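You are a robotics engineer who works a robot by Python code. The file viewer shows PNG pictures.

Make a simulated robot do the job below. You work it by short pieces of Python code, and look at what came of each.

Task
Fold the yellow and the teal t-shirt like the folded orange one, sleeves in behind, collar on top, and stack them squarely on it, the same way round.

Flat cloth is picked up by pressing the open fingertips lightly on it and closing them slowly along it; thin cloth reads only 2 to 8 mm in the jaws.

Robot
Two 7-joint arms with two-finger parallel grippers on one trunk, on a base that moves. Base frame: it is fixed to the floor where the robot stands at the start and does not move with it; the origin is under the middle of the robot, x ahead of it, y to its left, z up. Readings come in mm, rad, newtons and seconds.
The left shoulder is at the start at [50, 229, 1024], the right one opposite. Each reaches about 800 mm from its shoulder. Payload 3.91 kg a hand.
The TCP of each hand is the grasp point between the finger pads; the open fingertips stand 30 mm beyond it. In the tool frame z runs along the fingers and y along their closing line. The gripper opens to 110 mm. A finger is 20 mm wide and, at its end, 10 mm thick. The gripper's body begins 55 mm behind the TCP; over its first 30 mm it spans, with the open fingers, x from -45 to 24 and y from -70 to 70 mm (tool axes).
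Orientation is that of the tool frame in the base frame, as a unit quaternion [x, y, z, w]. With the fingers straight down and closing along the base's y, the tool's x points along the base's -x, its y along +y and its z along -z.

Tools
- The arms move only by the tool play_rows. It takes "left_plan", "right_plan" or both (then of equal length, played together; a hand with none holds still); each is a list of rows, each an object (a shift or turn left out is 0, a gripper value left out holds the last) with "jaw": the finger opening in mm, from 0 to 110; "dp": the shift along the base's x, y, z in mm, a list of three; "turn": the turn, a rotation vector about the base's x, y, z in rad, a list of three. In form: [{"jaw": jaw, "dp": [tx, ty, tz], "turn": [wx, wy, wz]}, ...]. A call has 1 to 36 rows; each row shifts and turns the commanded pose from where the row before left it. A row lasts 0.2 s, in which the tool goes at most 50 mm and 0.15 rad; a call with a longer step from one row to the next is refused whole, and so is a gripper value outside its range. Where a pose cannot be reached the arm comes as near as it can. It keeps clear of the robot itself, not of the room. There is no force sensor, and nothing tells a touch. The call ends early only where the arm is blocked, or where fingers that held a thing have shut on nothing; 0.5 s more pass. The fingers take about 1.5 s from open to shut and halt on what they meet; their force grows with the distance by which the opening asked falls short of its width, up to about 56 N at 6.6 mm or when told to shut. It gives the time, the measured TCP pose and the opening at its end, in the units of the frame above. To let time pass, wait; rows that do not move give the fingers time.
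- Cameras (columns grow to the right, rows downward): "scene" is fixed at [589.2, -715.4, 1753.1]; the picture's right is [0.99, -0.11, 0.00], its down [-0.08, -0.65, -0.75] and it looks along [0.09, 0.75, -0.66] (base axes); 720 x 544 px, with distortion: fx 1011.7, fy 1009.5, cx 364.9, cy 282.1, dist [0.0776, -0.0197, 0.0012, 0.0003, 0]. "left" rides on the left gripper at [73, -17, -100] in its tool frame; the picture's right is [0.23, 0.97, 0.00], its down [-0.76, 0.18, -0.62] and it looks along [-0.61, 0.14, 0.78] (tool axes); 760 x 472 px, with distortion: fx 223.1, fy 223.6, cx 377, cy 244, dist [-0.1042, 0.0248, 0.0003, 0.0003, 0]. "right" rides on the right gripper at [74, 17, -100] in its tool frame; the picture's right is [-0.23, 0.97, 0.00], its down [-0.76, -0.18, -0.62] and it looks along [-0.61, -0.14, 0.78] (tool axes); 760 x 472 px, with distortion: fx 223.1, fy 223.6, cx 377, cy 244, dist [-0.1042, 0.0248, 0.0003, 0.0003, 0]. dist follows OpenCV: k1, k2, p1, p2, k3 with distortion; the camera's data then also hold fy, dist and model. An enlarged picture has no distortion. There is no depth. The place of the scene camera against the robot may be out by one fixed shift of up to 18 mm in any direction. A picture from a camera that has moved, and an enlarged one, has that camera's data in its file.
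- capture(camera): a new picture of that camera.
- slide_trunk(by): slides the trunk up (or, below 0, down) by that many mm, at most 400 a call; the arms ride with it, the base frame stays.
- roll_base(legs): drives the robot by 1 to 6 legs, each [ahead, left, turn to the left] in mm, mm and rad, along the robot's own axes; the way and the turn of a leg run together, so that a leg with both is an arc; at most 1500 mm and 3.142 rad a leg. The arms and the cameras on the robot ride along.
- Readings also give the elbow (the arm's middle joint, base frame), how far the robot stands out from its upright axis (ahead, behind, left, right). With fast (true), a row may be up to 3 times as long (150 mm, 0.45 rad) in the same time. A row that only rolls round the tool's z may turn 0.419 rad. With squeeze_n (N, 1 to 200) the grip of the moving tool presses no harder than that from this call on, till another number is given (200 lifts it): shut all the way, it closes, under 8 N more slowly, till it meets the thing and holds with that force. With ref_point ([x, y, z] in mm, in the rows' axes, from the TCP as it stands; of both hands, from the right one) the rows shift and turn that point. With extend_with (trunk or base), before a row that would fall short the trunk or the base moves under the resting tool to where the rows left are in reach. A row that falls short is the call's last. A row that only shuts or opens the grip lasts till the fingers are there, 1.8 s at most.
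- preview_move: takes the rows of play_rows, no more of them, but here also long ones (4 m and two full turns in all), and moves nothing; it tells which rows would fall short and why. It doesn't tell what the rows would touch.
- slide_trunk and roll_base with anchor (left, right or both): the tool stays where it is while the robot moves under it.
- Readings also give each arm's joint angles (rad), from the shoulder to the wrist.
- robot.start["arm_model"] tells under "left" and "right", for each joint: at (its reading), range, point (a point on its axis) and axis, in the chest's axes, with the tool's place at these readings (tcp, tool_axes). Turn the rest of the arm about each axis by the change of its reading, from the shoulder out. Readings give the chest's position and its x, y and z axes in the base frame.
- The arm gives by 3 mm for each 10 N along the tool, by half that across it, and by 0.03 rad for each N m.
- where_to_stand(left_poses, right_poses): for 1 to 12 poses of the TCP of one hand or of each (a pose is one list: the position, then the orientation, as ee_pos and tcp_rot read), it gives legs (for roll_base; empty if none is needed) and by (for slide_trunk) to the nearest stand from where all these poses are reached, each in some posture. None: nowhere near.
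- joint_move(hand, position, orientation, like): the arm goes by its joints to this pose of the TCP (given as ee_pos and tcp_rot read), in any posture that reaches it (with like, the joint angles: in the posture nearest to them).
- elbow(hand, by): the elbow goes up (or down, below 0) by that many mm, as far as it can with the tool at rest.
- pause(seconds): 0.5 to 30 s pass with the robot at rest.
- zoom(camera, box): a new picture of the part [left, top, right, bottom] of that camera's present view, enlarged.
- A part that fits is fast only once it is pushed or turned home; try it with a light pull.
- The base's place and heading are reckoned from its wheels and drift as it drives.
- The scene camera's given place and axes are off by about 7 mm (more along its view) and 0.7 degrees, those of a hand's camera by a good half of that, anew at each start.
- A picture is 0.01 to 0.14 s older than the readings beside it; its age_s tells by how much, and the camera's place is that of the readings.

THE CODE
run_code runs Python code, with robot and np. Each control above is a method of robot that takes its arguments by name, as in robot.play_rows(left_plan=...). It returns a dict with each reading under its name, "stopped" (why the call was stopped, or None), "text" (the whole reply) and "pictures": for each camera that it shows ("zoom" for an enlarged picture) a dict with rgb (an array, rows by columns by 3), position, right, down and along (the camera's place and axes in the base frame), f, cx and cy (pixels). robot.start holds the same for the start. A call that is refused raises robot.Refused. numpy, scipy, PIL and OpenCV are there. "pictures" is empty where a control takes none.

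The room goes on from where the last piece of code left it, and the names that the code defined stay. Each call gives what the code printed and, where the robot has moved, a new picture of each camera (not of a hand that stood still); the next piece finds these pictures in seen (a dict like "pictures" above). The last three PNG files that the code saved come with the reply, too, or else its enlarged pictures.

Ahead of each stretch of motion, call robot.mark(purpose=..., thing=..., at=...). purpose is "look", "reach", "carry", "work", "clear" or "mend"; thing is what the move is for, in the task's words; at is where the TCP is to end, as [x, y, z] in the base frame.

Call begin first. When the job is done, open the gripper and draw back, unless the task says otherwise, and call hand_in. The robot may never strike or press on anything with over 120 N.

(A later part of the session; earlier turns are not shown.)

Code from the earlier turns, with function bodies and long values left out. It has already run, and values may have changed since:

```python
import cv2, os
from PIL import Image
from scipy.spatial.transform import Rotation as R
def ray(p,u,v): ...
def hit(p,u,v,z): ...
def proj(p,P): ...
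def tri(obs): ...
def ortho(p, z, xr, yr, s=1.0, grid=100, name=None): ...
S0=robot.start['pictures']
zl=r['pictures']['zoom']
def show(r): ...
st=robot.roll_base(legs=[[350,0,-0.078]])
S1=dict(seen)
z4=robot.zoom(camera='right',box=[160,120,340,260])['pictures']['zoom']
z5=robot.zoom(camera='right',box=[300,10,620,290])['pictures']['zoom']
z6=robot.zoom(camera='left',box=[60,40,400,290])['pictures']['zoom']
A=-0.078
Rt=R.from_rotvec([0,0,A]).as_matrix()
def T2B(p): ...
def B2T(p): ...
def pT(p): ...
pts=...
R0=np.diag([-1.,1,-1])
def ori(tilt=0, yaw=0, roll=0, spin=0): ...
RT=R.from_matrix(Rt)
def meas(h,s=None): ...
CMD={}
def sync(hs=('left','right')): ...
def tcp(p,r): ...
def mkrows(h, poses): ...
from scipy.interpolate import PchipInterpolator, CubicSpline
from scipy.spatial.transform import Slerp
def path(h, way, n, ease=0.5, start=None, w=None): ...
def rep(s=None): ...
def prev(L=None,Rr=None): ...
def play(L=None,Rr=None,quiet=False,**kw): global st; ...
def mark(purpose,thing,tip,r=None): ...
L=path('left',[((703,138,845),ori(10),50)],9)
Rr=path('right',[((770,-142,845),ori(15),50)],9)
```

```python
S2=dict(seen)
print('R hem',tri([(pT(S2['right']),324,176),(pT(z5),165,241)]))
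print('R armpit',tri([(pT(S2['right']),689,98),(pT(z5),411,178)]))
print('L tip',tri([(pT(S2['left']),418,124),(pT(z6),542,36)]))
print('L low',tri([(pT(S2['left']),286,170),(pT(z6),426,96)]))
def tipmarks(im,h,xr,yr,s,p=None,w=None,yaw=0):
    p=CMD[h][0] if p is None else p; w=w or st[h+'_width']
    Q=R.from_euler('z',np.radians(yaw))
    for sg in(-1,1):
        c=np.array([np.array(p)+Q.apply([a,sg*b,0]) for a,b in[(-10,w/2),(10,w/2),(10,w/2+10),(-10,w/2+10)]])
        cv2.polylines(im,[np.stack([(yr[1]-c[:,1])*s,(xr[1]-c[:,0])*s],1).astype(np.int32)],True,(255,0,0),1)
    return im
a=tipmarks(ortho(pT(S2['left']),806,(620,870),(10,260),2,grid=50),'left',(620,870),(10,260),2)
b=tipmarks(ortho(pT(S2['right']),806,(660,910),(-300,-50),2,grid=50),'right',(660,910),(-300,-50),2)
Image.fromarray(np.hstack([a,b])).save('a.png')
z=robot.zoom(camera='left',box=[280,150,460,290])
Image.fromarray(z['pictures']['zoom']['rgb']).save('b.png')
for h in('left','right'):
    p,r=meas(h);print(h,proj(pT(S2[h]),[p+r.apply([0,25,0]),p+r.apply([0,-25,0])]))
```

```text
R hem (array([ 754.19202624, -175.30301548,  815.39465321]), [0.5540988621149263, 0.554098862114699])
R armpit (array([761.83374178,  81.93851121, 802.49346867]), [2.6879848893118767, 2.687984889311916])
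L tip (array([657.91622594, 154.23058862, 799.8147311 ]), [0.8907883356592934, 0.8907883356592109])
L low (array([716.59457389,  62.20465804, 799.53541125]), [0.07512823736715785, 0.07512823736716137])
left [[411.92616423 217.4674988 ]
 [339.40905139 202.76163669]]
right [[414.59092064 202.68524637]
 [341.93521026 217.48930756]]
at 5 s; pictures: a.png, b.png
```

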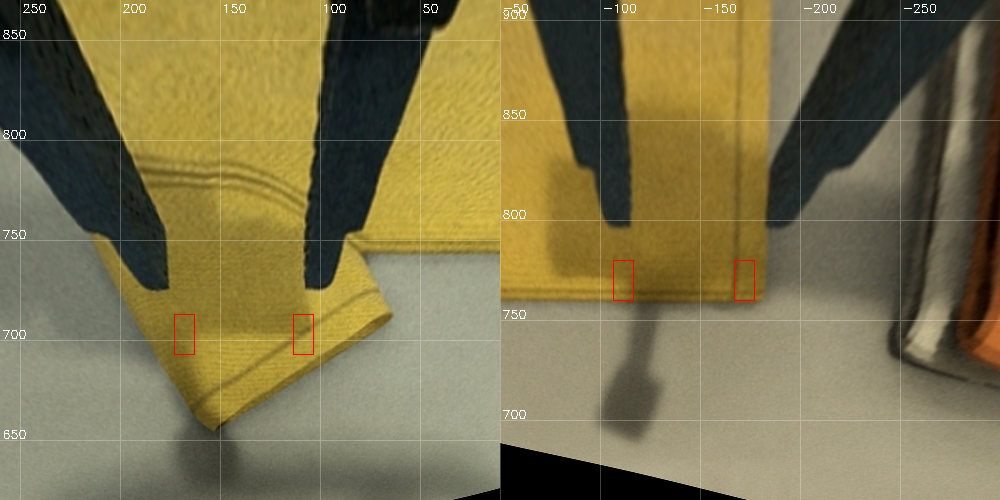

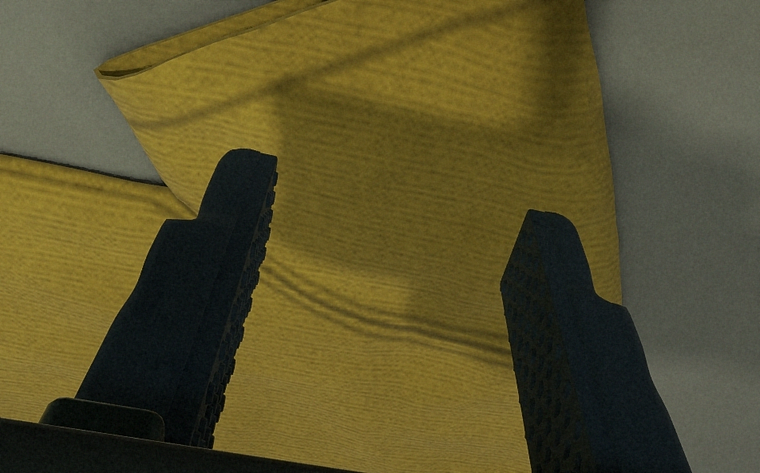

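```python
mark('reach','yellow t-shirt',(697,138,807))
L=path('left',[((697,138,807),ori(10))],4,ease=1)
Rr=path('right',[((771,-140,807),ori(12))],4,ease=1)
play(L,Rr);
```

```text
t 6.0 stopped None chest [ 349.   13. 1024.]
left tip [696.8 138.4 806.9] err [-0.2  0.4 -0.1] rot err [ 0.2 -0.1 -0. ] w 49.7 elb [ 623.  393. 1177.] q [2.215, 0.56, -2.239, 2.323, -1.538, 1.019, -1.52]
right tip [ 770.8 -140.   807.6] err [-0.2  0.   0.6] rot err [ 0.  -0.1 -0.1] w 50.3 elb [ 623. -398. 1138.] q [2.084, 0.679, -2.169, 2.11, -1.567, 1.107, -1.782]
at 6 s; pictures: scene, right, left
```

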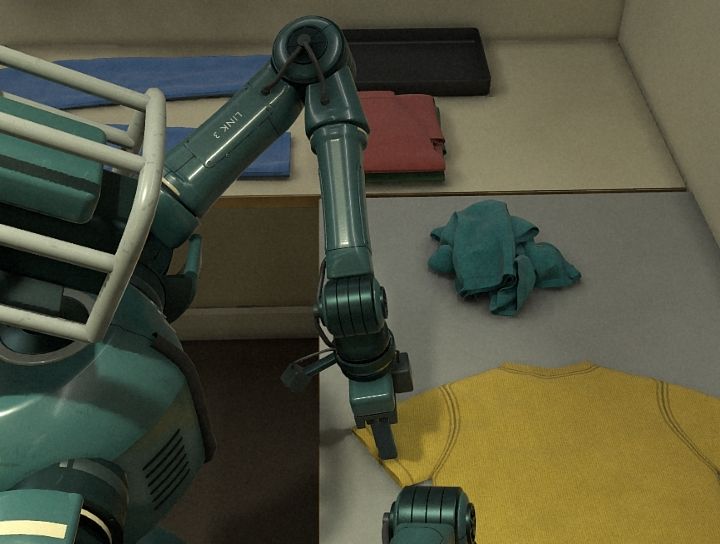

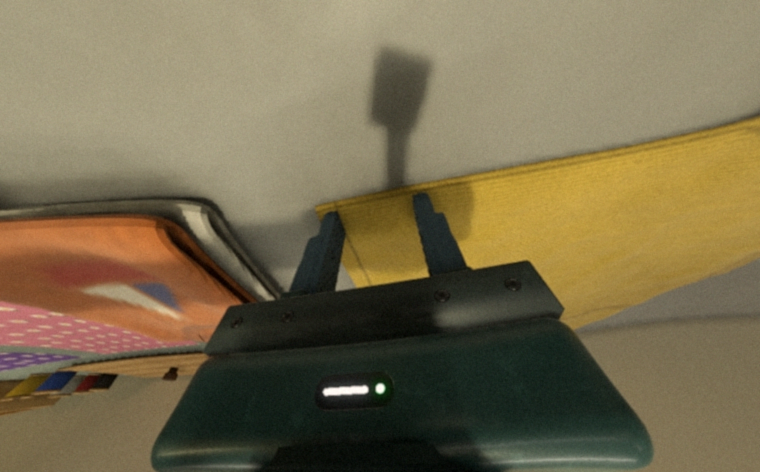

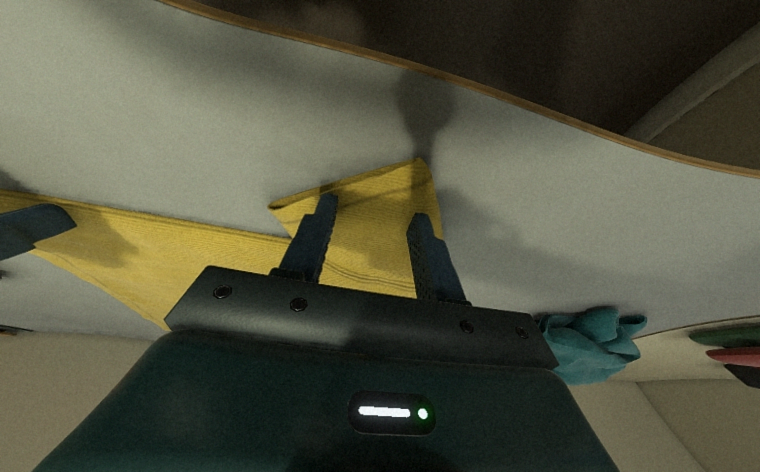

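```python
S3=dict(seen)
def match(p1,p2,z0,xr,yr,zs):
    # plane height at which the two views agree best
    out=[]
    for z in zs:
        a=ortho(pT(p1),z,xr,yr,2,grid=0).astype(float);b=ortho(pT(p2),z,xr,yr,2,grid=0).astype(float)
        f=lambda im:(im[...,0]-im[...,2])/(im.sum(2)+1)
        a,b=f(a),f(b);out.append(np.corrcoef(a.ravel(),b.ravel())[0,1])
    return [(z,round(o,3)) for z,o in zip(zs,out)]
print(match(S2['left'],S3['left'],0,(725,775),(-140,40),range(792,816,2)))
print(match(S2['left'],S3['left'],0,(645,685),(120,185),range(792,816,2)))
print(match(S2['left'],S3['left'],0,(600,640),(-50,400),range(792,816,2)))
print(match(S2['right'],S3['right'],0,(735,785),(-80,60),range(792,816,2)))
print('R hem',tri([(pT(S2['right']),324,176),(pT(S3['right']),315,208)]))
print('L tip',tri([(pT(S2['left']),418,124),(pT(S3['left']),421,157)]))
print('L low',tri([(pT(S2['left']),286,170),(pT(S3['left']),268,206)]))
z=robot.zoom(camera='left',box=[280,150,460,270])
z=robot.zoom(camera='right',box=[280,150,460,270])
z=robot.zoom(camera='scene',box=[330,400,450,500])
```

```text
[(792, np.float64(0.912)), (794, np.float64(0.909)), (796, np.float64(0.9)), (798, np.float64(0.883)), (800, np.float64(0.853)), (802, np.float64(0.809)), (804, np.float64(0.747)), (806, np.float64(0.673)), (808, np.float64(0.588)), (810, np.float64(0.499)), (812, np.float64(0.406)), (814, np.float64(0.308))]
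[(792, np.float64(0.96)), (794, np.float64(0.97)), (796, np.float64(0.978)), (798, np.float64(0.984)), (800, np.float64(0.987)), (802, np.float64(0.988)), (804, np.float64(0.987)), (806, np.float64(0.982)), (808, np.float64(0.975)), (810, np.float64(0.965)), (812, np.float64(0.953)), (814, np.float64(0.942))]
[(792, np.float64(0.747)), (794, np.float64(0.746)), (796, np.float64(0.744)), (798, np.float64(0.741)), (800, np.float64(0.737)), (802, np.float64(0.731)), (804, np.float64(0.725)), (806, np.float64(0.716)), (808, np.float64(0.709)), (810, np.float64(0.7)), (812, np.float64(0.691)), (814, np.float64(0.684))]
[(792, np.float64(0.993)), (794, np.float64(0.995)), (796, np.float64(0.996)), (798, np.float64(0.996)), (800, np.float64(0.994)), (802, np.float64(0.991)), (804, np.float64(0.986)), (806, np.float64(0.98)), (808, np.float64(0.973)), (810, np.float64(0.962)), (812, np.float64(0.943)), (814, np.float64(0.916))]
R hem (array([ 760.39579501, -179.9450981 ,  805.12662965]), [0.4030883213681506, 0.4030883213683468])
L tip (array([657.30627158, 155.34455494, 798.74281852]), [0.43412114298919774, 0.4341211429892406])
L low (array([713.0072057 ,  64.09886492, 804.72203888]), [0.0961686325542372, 0.0961686325541947])
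at 6 s; pictures: 023_zoom.png, 024_zoom.png, 025_zoom.png
```

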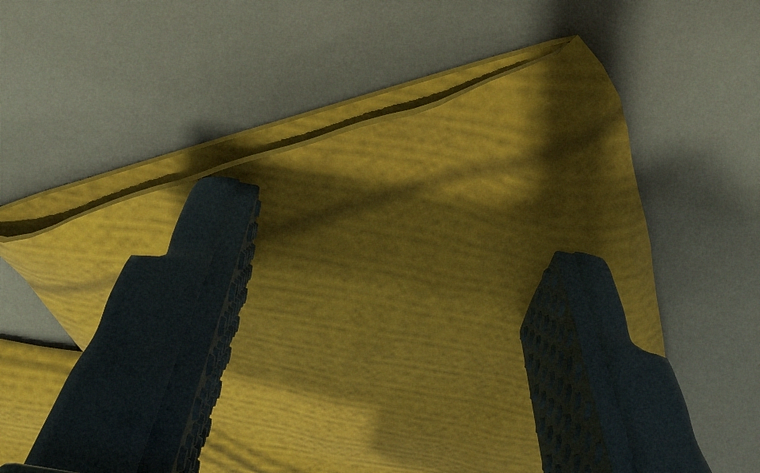

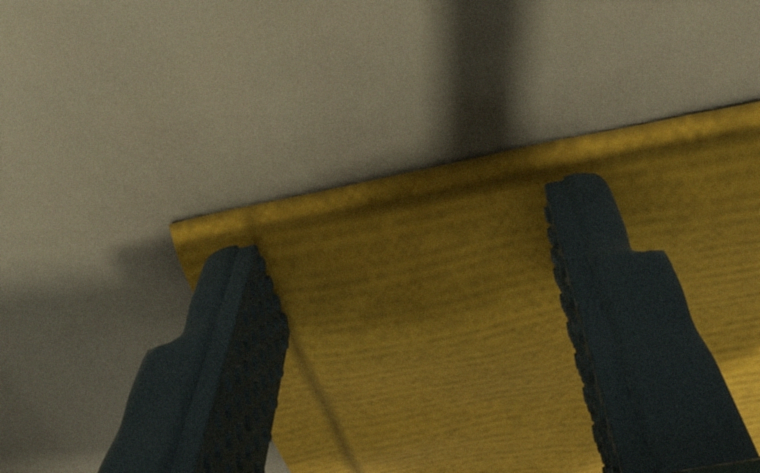

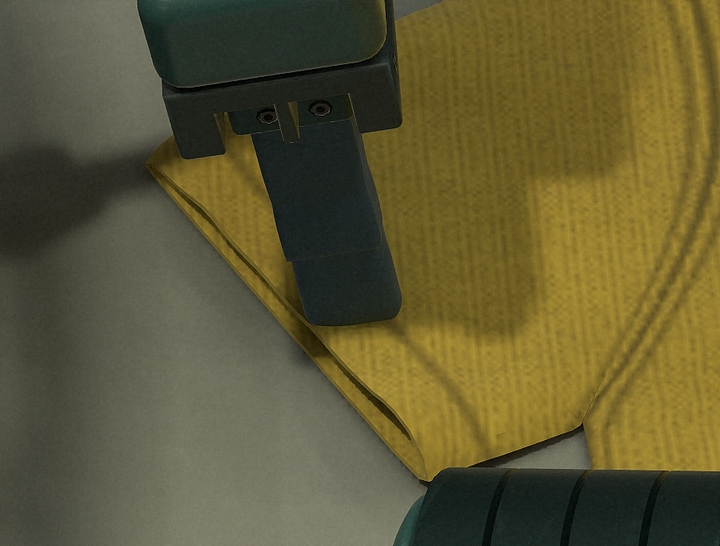

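```python
play([((697,138,800.5),ori(10),None)],[((771,-140,801),ori(12),None)]);
```

```text
t 6.5 stopped None chest [ 348.   14. 1025.]
left tip [697.1 137.9 802.9] err [ 0.1 -0.1  2.4] rot err [ 0.1 -0.3 -0. ] w 49.6 elb [ 626.  393. 1175.] q [2.201, 0.557, -2.246, 2.321, -1.559, 1.011, -1.511]
right tip [ 770.8 -140.   807.2] err [-0.2  0.   6.2] rot err [-0.2 -0.2 -0. ] w 50.3 elb [ 624. -395. 1142.] q [2.096, 0.667, -2.189, 2.11, -1.567, 1.091, -1.777]
at 7 s; pictures: scene, left
```

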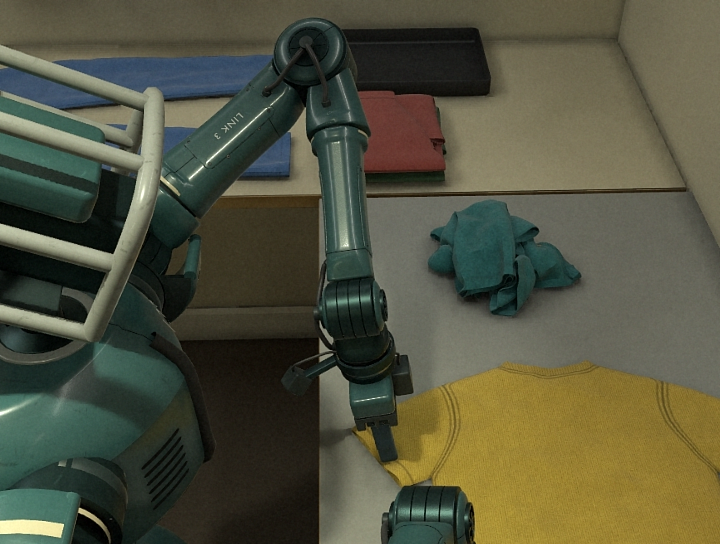

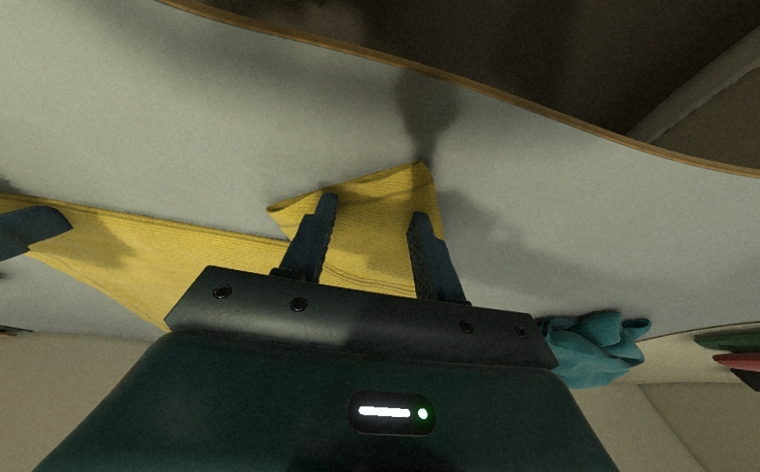

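```python
def pinch(h,w0,z=None,shift=(0,0,0),n=8,hold=2):
    p,r=CMD[h];p=p.copy()
    if z is not None:p[2]=z
    out=[]
    for i in range(1,n+1):
        out.append((p+np.array(shift)*i/n,r,w0*(1-i/n)))
    return out+[(out[-1][0],r,None)]*hold
mark('work','yellow t-shirt',(697,138,801))
play(pinch('left',50,801.3),pinch('right',50,805.5,(0,22,0)));
z=robot.zoom(camera='left',box=[280,140,460,270])
z=robot.zoom(camera='right',box=[280,140,460,270])
```

```text
t 8.6 stopped None chest [ 349.   13. 1025.]
left tip [697.4 137.6 803. ] err [ 0.4 -0.4  1.7] rot err [-0.2 -0.  -0. ] w 3.1 elb [ 625.  394. 1174.] q [2.201, 0.564, -2.243, 2.321, -1.552, 1.011, -1.518]
right tip [ 771.1 -118.8  807.7] err [ 0.1 -0.8  2.2] rot err [-0.2 -0.1 -0.2] w 2.9 elb [ 635. -377. 1144.] q [2.079, 0.6, -2.157, 2.089, -1.553, 1.096, -1.73]
at 9 s; pictures: scene, right, left, 029_zoom.png, 030_zoom.png
```

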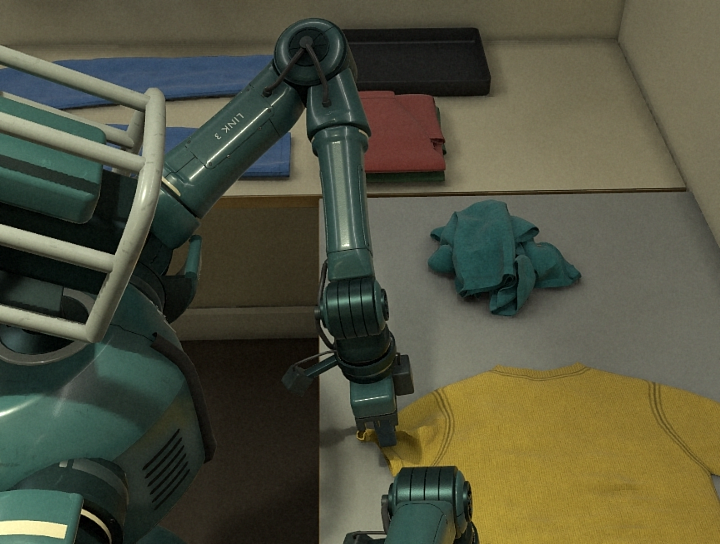

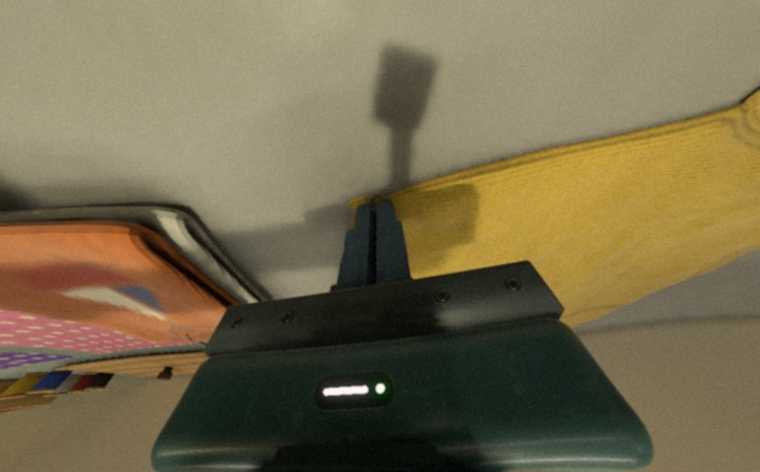

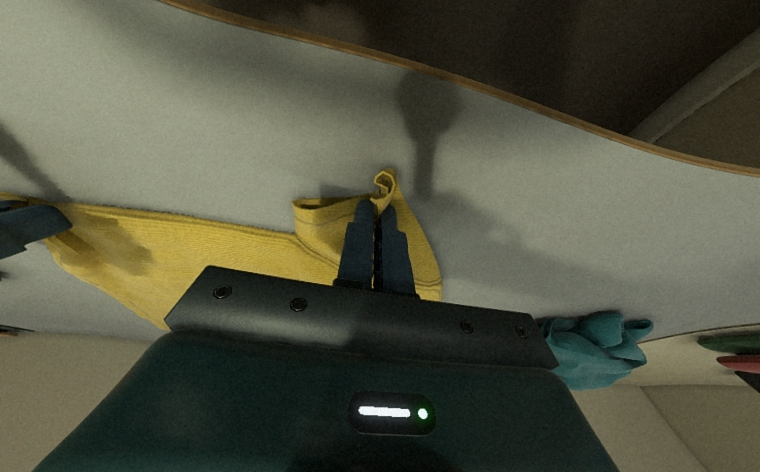

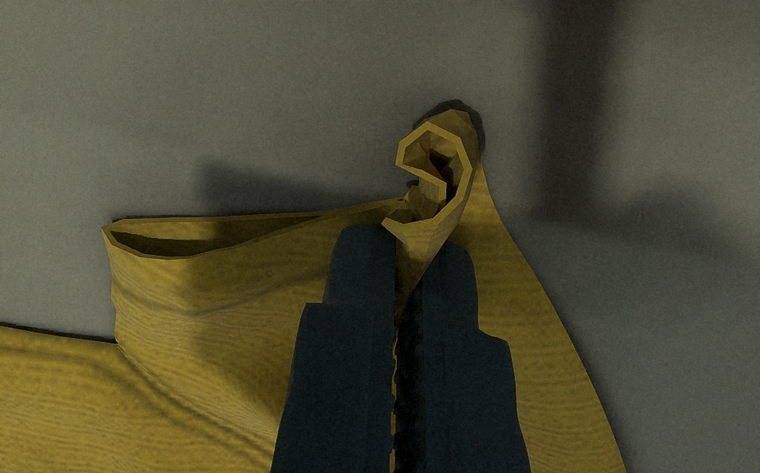

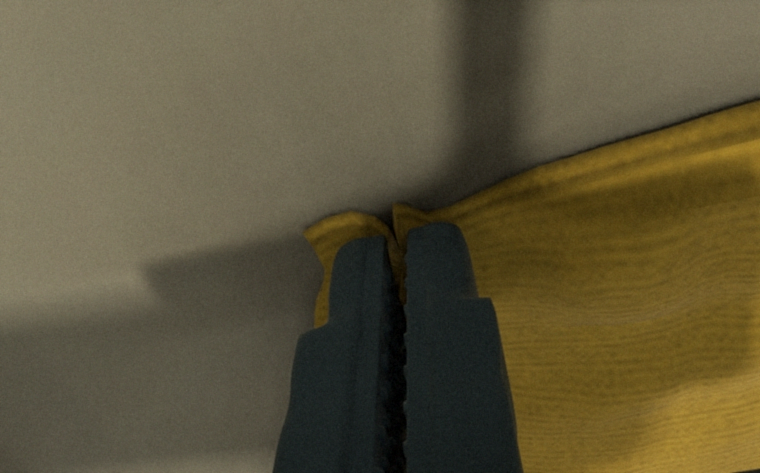

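```python
a=ortho(pT(S0['scene']),804,(620,1220),(-60,340),1.3,grid=50);b=ortho(pT(seen['scene']),804,(620,1220),(-60,340),1.3,grid=50)
Image.fromarray(np.hstack([a,b])).save('a.png')
a=ortho(pT(seen['left']),804,(620,1120),(-240,300),1,grid=50);b=ortho(pT(seen['right']),804,(620,1120),(-240,300),1,grid=50)
Image.fromarray(np.hstack([a,b])).save('b.png')
```

```text
at 9 s; pictures: a.png, b.png
```

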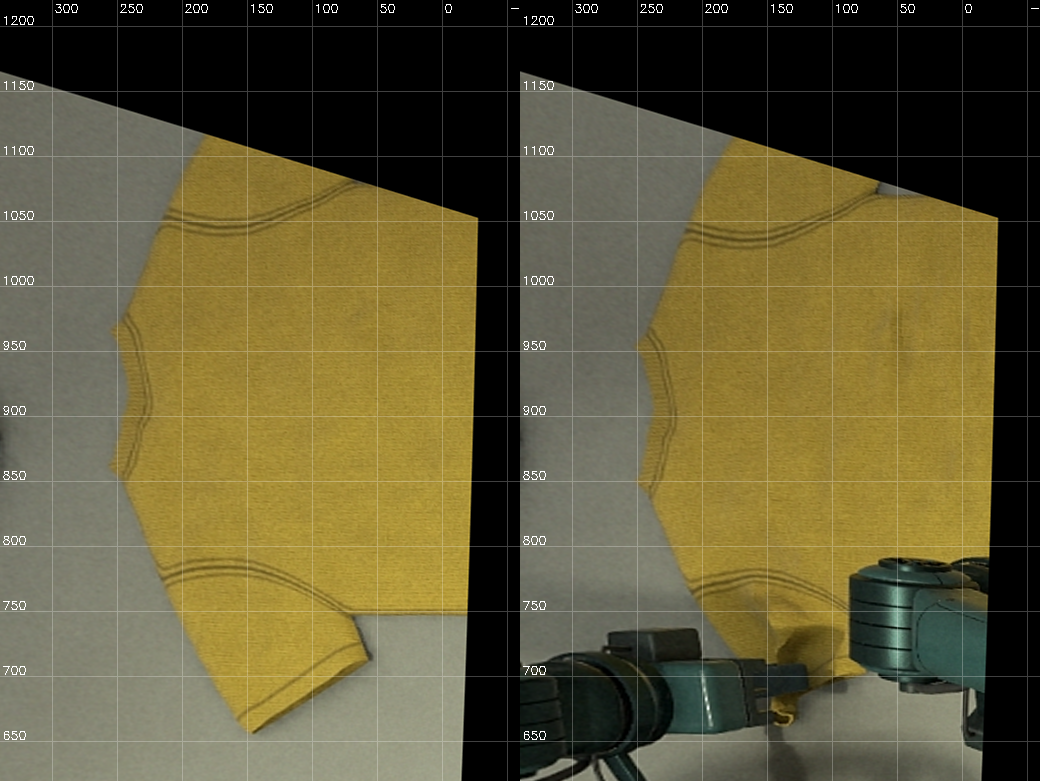

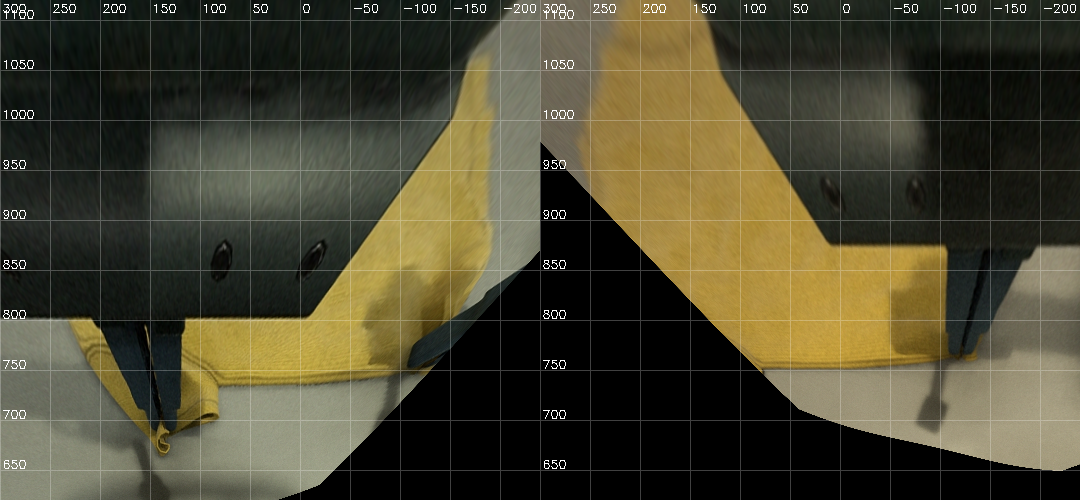

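```python
def arc(h,end,H,r1,n,k=6,ease=0.5,skew=0.0):
    p0,r0=CMD[h];end=np.array(end,float);way=[];ws=[]
    sl=Slerp([0,1],R.concatenate([r0,r1]))
    for i in range(1,k+1):
        t=i/k;s=0.6*(0.5-0.5*np.cos(np.pi*t))+0.4*t
        p=p0+(end-p0)*s;p[2]+=H*np.sin(np.pi*t**(1+skew))
        way.append((p,sl(t)));ws.append(t)
    return path(h,way,n,ease=ease,w=ws)
L=arc('left',(915,140,822),88,ori(-15),14,k=10)
Rr=arc('right',(868,-122,823),45,ori(-25),14,k=10)
prev(L,Rr)
mark('work','yellow t-shirt',(915,140,822),ori(-15))
play(L,Rr);
```

```text
left_plan 14 max step 28.4 0.04
right_plan 14 max step 14.4 0.059
every row is in reach
t 11.9 stopped None chest [ 349.   13. 1024.]
left tip [915.3 139.8 822.1] err [ 0.3 -0.2  0.1] rot err [-0.  -0.3 -0. ] w 3.1 elb [ 704.  272. 1075.] q [1.768, 0.154, -2.07, 0.759, -0.965, 1.63, -2.63]
right tip [ 867.8 -122.   823. ] err [-0.2 -0.  -0. ] rot err [ 0.3 -0.1 -0.2] w 2.9 elb [ 701. -268. 1070.] q [1.749, 0.227, -2.011, 0.878, -0.939, 1.749, -2.569]
at 12 s; pictures: scene, right, left
```

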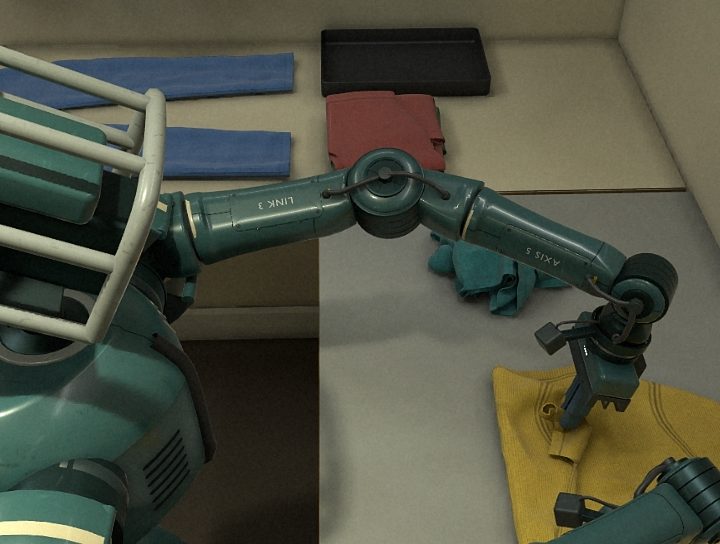

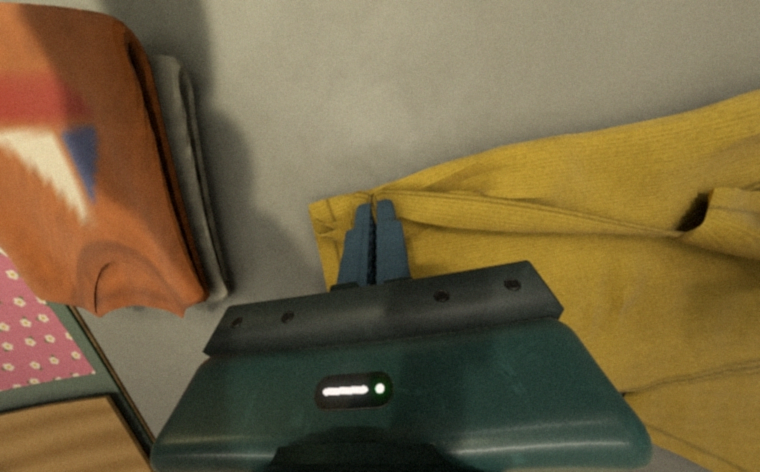

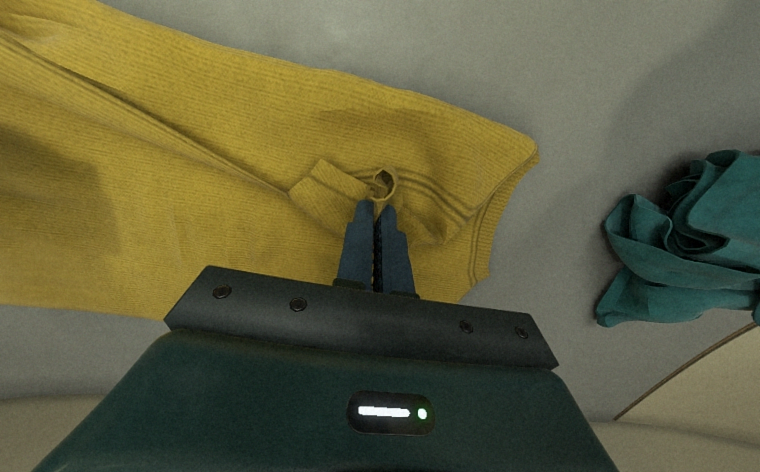

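```python
def views(xr=(700,1200),yr=(-260,320),s=1.0,z=808,cams=('scene','left','right'),name='a.png',grid=50):
    ims=[ortho(pT(seen[c]),z,xr,yr,s,grid=grid) for c in cams]
    Image.fromarray(np.hstack(ims)).save(name)
views(cams=('left','right'))
z=robot.zoom(camera='scene',box=[470,340,720,544]);Image.fromarray(z['pictures']['zoom']['rgb']).save('b.png')
z=robot.zoom(camera='right',box=[280,120,560,300]);Image.fromarray(z['pictures']['zoom']['rgb']).save('c.png')
```

```text
at 12 s; pictures: a.png, b.png, c.png
```

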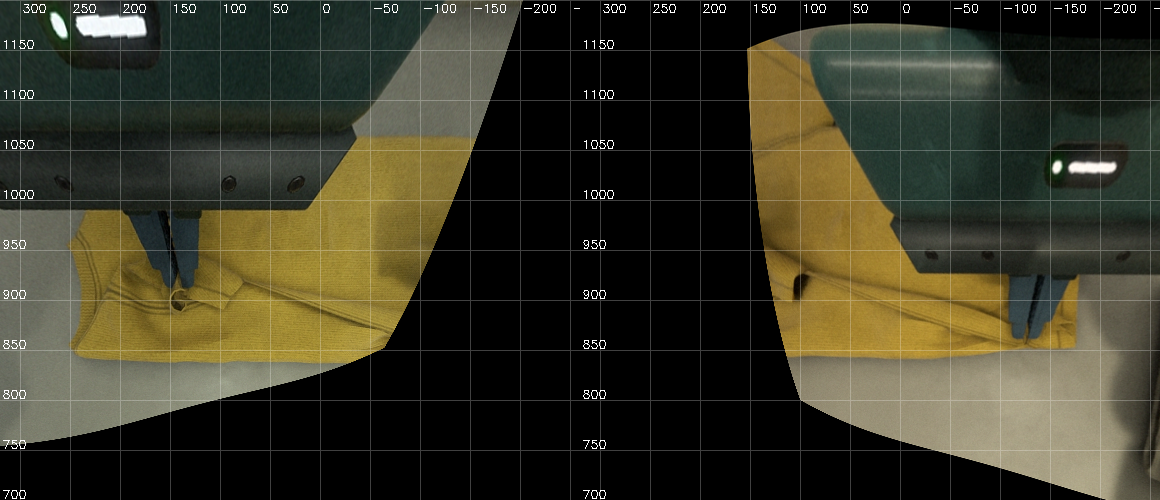

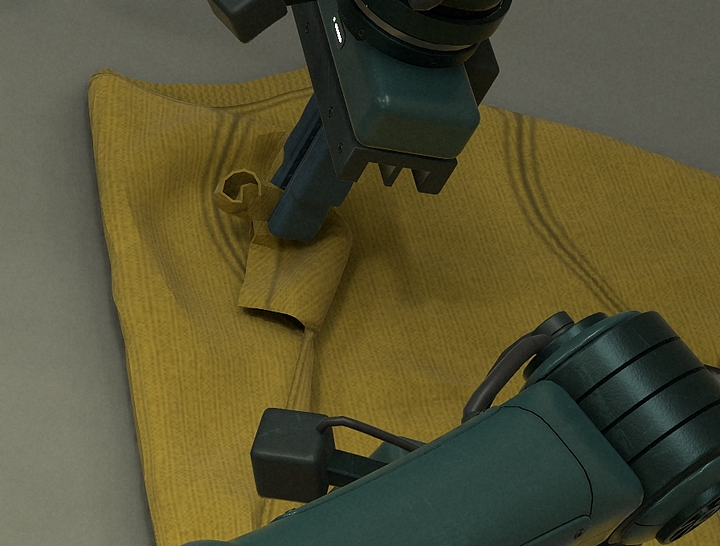

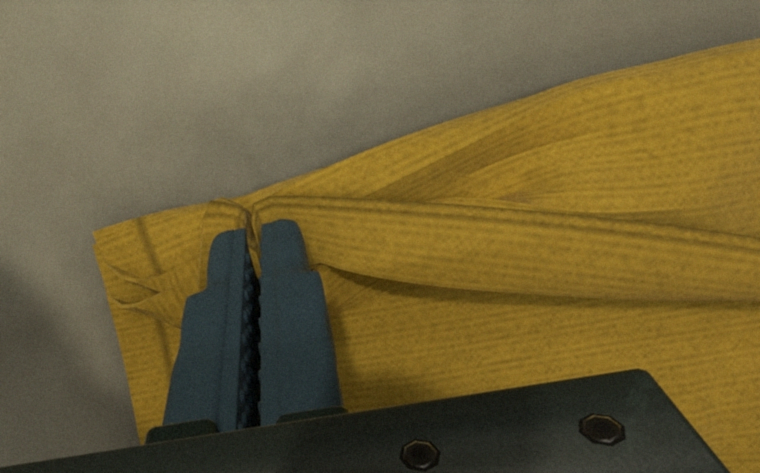

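```python
L1=path('left',[((835,145,878),ori(-5)),((740,145,848),ori(5))],8,ease=0.8)
R1=path('right',[((832,-125,850),ori(-10)),((782,-125,830),ori(5))],8,ease=0.8)
L2=path('left',[((815,145,858),ori(-5)),((890,145,838),ori(-18))],8,ease=0.8,start=L1[-1][:2])
R2=path('right',[((822,-125,838),ori(-12)),((858,-125,830),ori(-28))],8,ease=0.8,start=R1[-1][:2])
prev(L1+L2,R1+R2)
mark('mend','yellow t-shirt',(890,145,838),ori(-18))
play(L1+L2,R1+R2)
views(cams=('left','right'))
z=robot.zoom(camera='scene',box=[450,340,720,544]);Image.fromarray(z['pictures']['zoom']['rgb']).save('b.png')
```

```text
left_plan 16 max step 33.9 0.078
right_plan 16 max step 18.6 0.104
every row is in reach
t 15.6 stopped None chest [ 349.   13. 1024.]
left tip [889.6 144.9 838.4] err [-0.4 -0.1  0.4] rot err [-0.1 -0.2 -0.1] w 3.1 elb [ 699.  291. 1092.] q [1.827, 0.216, -2.084, 0.899, -0.915, 1.653, -2.581]
right tip [ 858.  -125.   829.7] err [-0.   0.  -0.3] rot err [ 0.3  0.1 -0.2] w 2.9 elb [ 701. -267. 1072.] q [1.759, 0.223, -2.033, 0.867, -0.888, 1.794, -2.574]
at 16 s; pictures: scene, right, left, a.png, b.png
```

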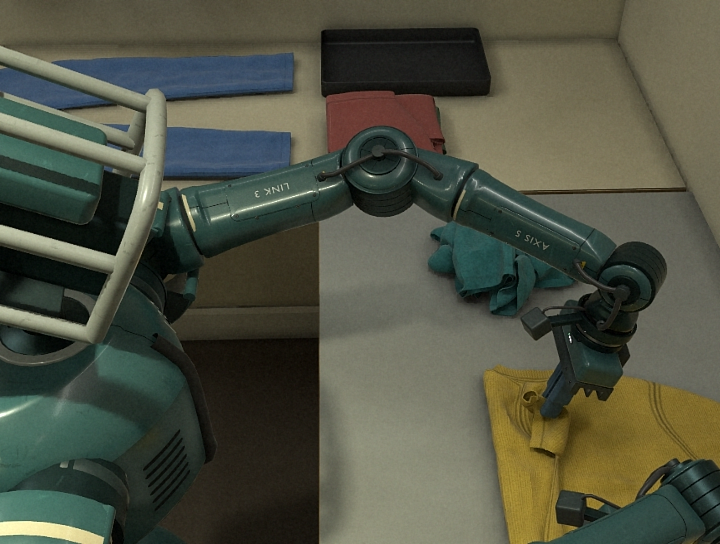

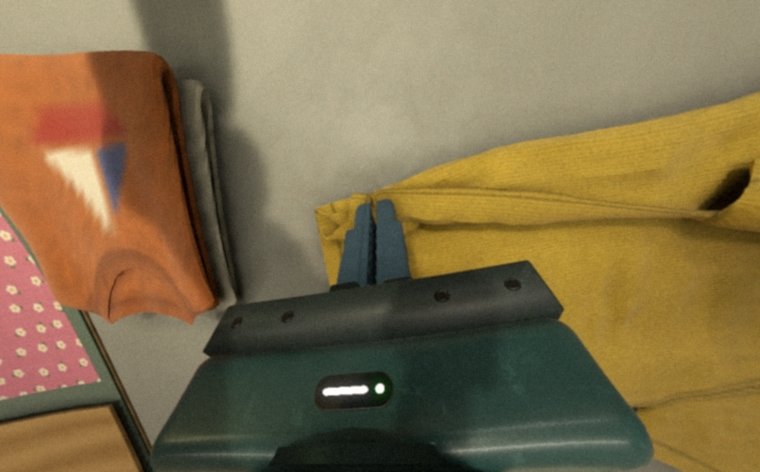

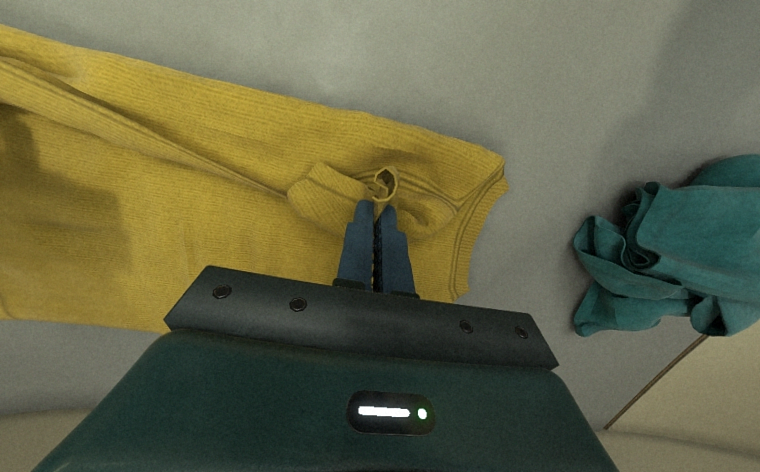

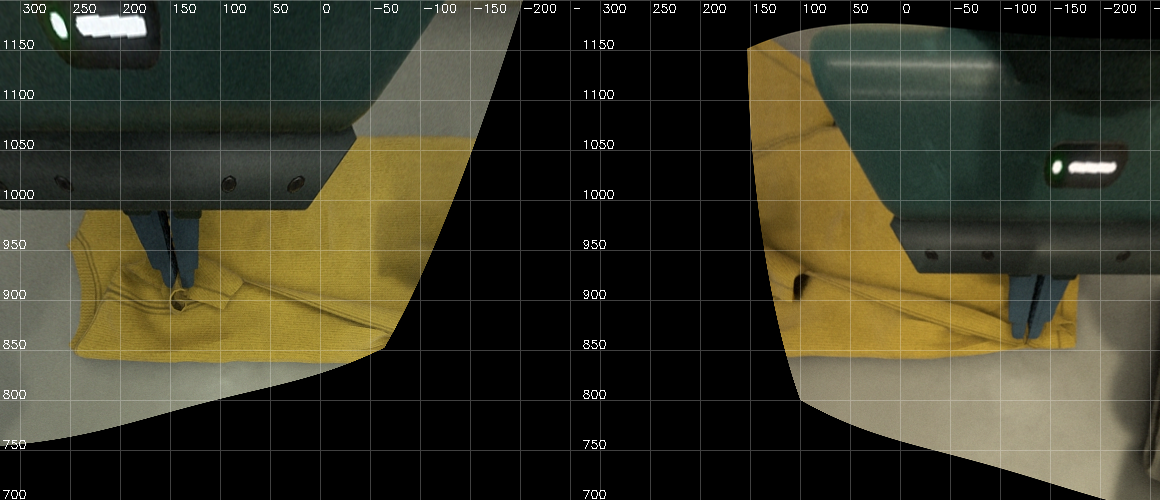

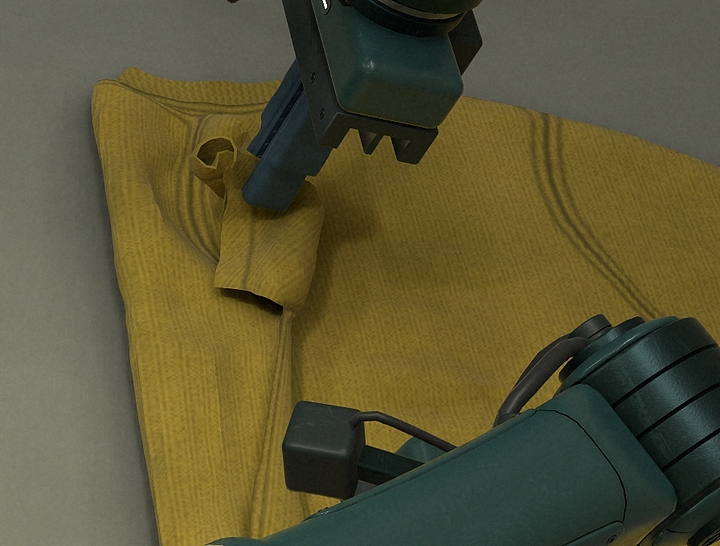

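```python
def cap(c): return robot.capture(camera=c)['pictures'][c]
def views(xr=(700,1200),yr=(-260,320),s=1.0,z=808,cams=('left','right'),name='a.png',grid=50):
    ims=[ortho(pT(cap(c)),z,xr,yr,s,grid=grid) for c in cams]
    Image.fromarray(np.hstack(ims)).save(name)
def zs_(c,box,name):
    z=robot.zoom(camera=c,box=box)['pictures']['zoom'];Image.fromarray(z['rgb']).save(name);return z
views(xr=(750,1120),yr=(-220,290),s=1.3)
views(xr=(750,1120),yr=(-60,290),s=1.5,cams=('scene',),name='b.png')
zs_('right',[280,120,560,300],'c.png');
```

```text
at 16 s; pictures: a.png, b.png, c.png
```

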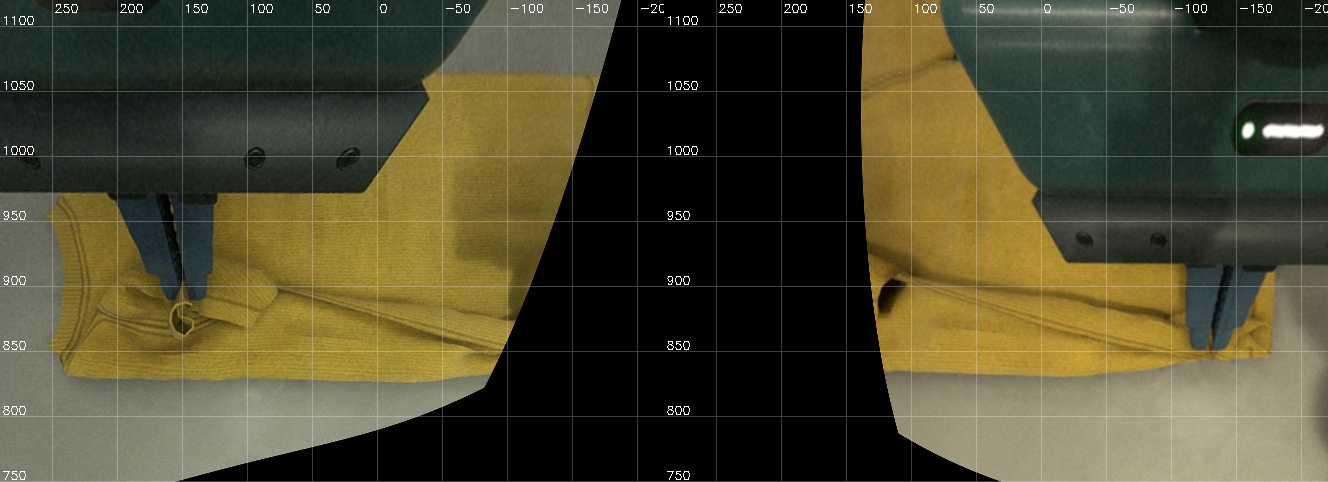

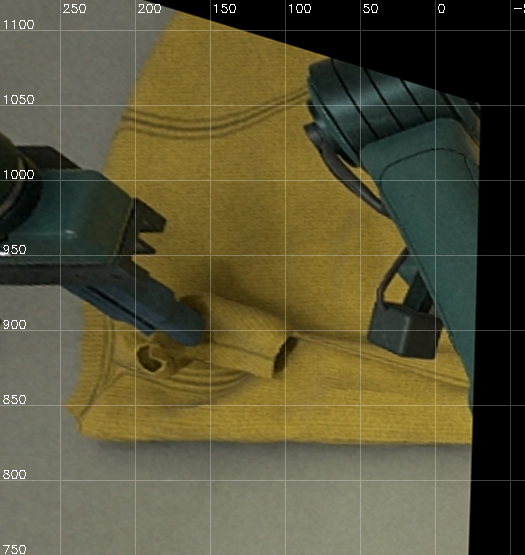

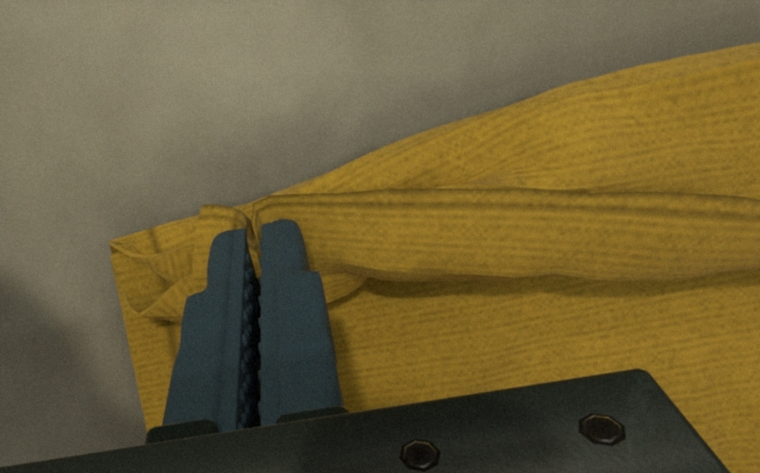

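```python
zo=zs_('right',[0,30,260,350],'b.png')
S4={'right':cap('right')}
for z in (828,):
    a=ortho(pT(S4['right']),z,(660,960),(-480,-200),2,grid=50);b=ortho(pT(z4),z,(660,960),(-480,-200),2,grid=50)
Image.fromarray(np.hstack([a,b])).save('a.png')
print('sail',tri([(pT(S4['right']),108,233),(pT(z4),420,320)]))
print('neckR',tri([(pT(S4['right']),111,324),(pT(z4),422,429)]))
print('corner',tri([(pT(S4['right']),158,55),(pT(z4),472,84)]))
```

```text
sail (array([ 828.01536832, -353.85231725,  836.34285017]), [1.403685629903213, 1.4036856299035012])
neckR (array([ 911.23146482, -410.91997185,  827.65038542]), [0.8170884676212262, 0.8170884676210991])
corner (array([ 717.18406634, -255.19189243,  831.87983559]), [0.23284440250815644, 0.2328444025080348])
at 16 s; pictures: b.png, a.png
```

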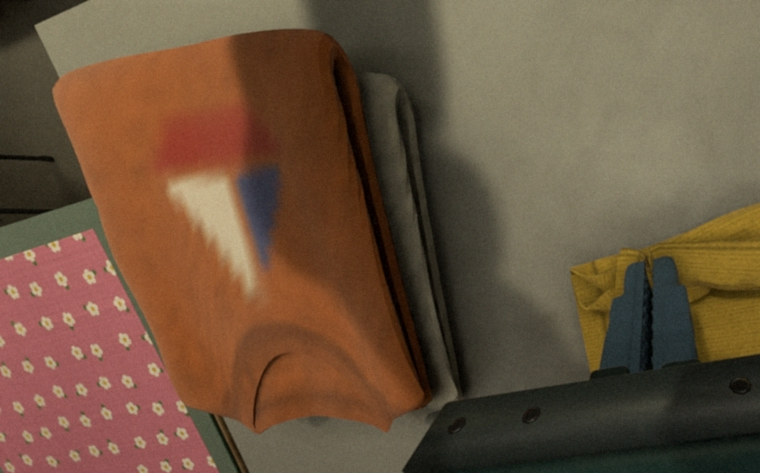

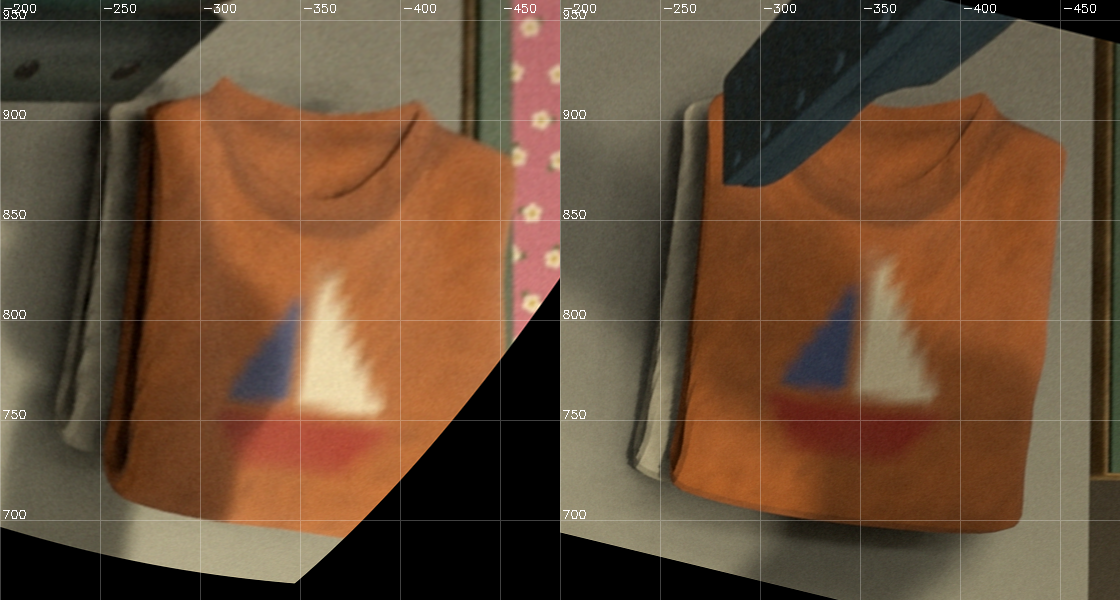

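```python
L=path('left',[((893,145,822),ori(-18),24)],3,ease=0)
Rr=path('right',[((861,-132,822),ori(-28),24)],3,ease=0)
L+=path('left',[((925,145,817),ori(-10),36),((965,145,817),ori(0)),((985,150,850),ori(8)),((985,160,930),ori(12))],12,ease=0.5,start=L[-1][:2],w=[.25,.55,.75,1])
Rr+=path('right',[((890,-135,820),ori(-20),36),((925,-135,820),ori(-10)),((945,-135,850),ori(0)),((960,-135,930),ori(10))],12,ease=0.5,start=Rr[-1][:2],w=[.25,.55,.75,1])
prev(L,Rr)
mark('work','yellow t-shirt',(985,160,930),ori(12))
play(L,Rr)
views(xr=(750,1220),yr=(-220,290),s=1.2)
zs_('scene',[450,340,720,544],'b.png');
```

```text
left_plan 15 max step 24.4 0.071
right_plan 15 max step 24.3 0.089
every row is in reach
t 19.3 stopped None chest [ 349.   13. 1024.]
left tip [985.8 160.6 930.3] err [0.8 0.6 0.3] rot err [ 0.   0.1 -0. ] w 36.1 elb [ 677.  307. 1148.] q [2.023, 0.265, -2.094, 0.955, -1.105, 1.351, -2.566]
right tip [ 960.6 -134.8  930.1] err [0.6 0.2 0.1] rot err [-0.1  0.   0.2] w 35.8 elb [ 670. -300. 1148.] q [2.028, 0.33, -2.026, 1.08, -1.159, 1.393, -2.494]
at 19 s; pictures: scene, right, left, a.png, b.png
```

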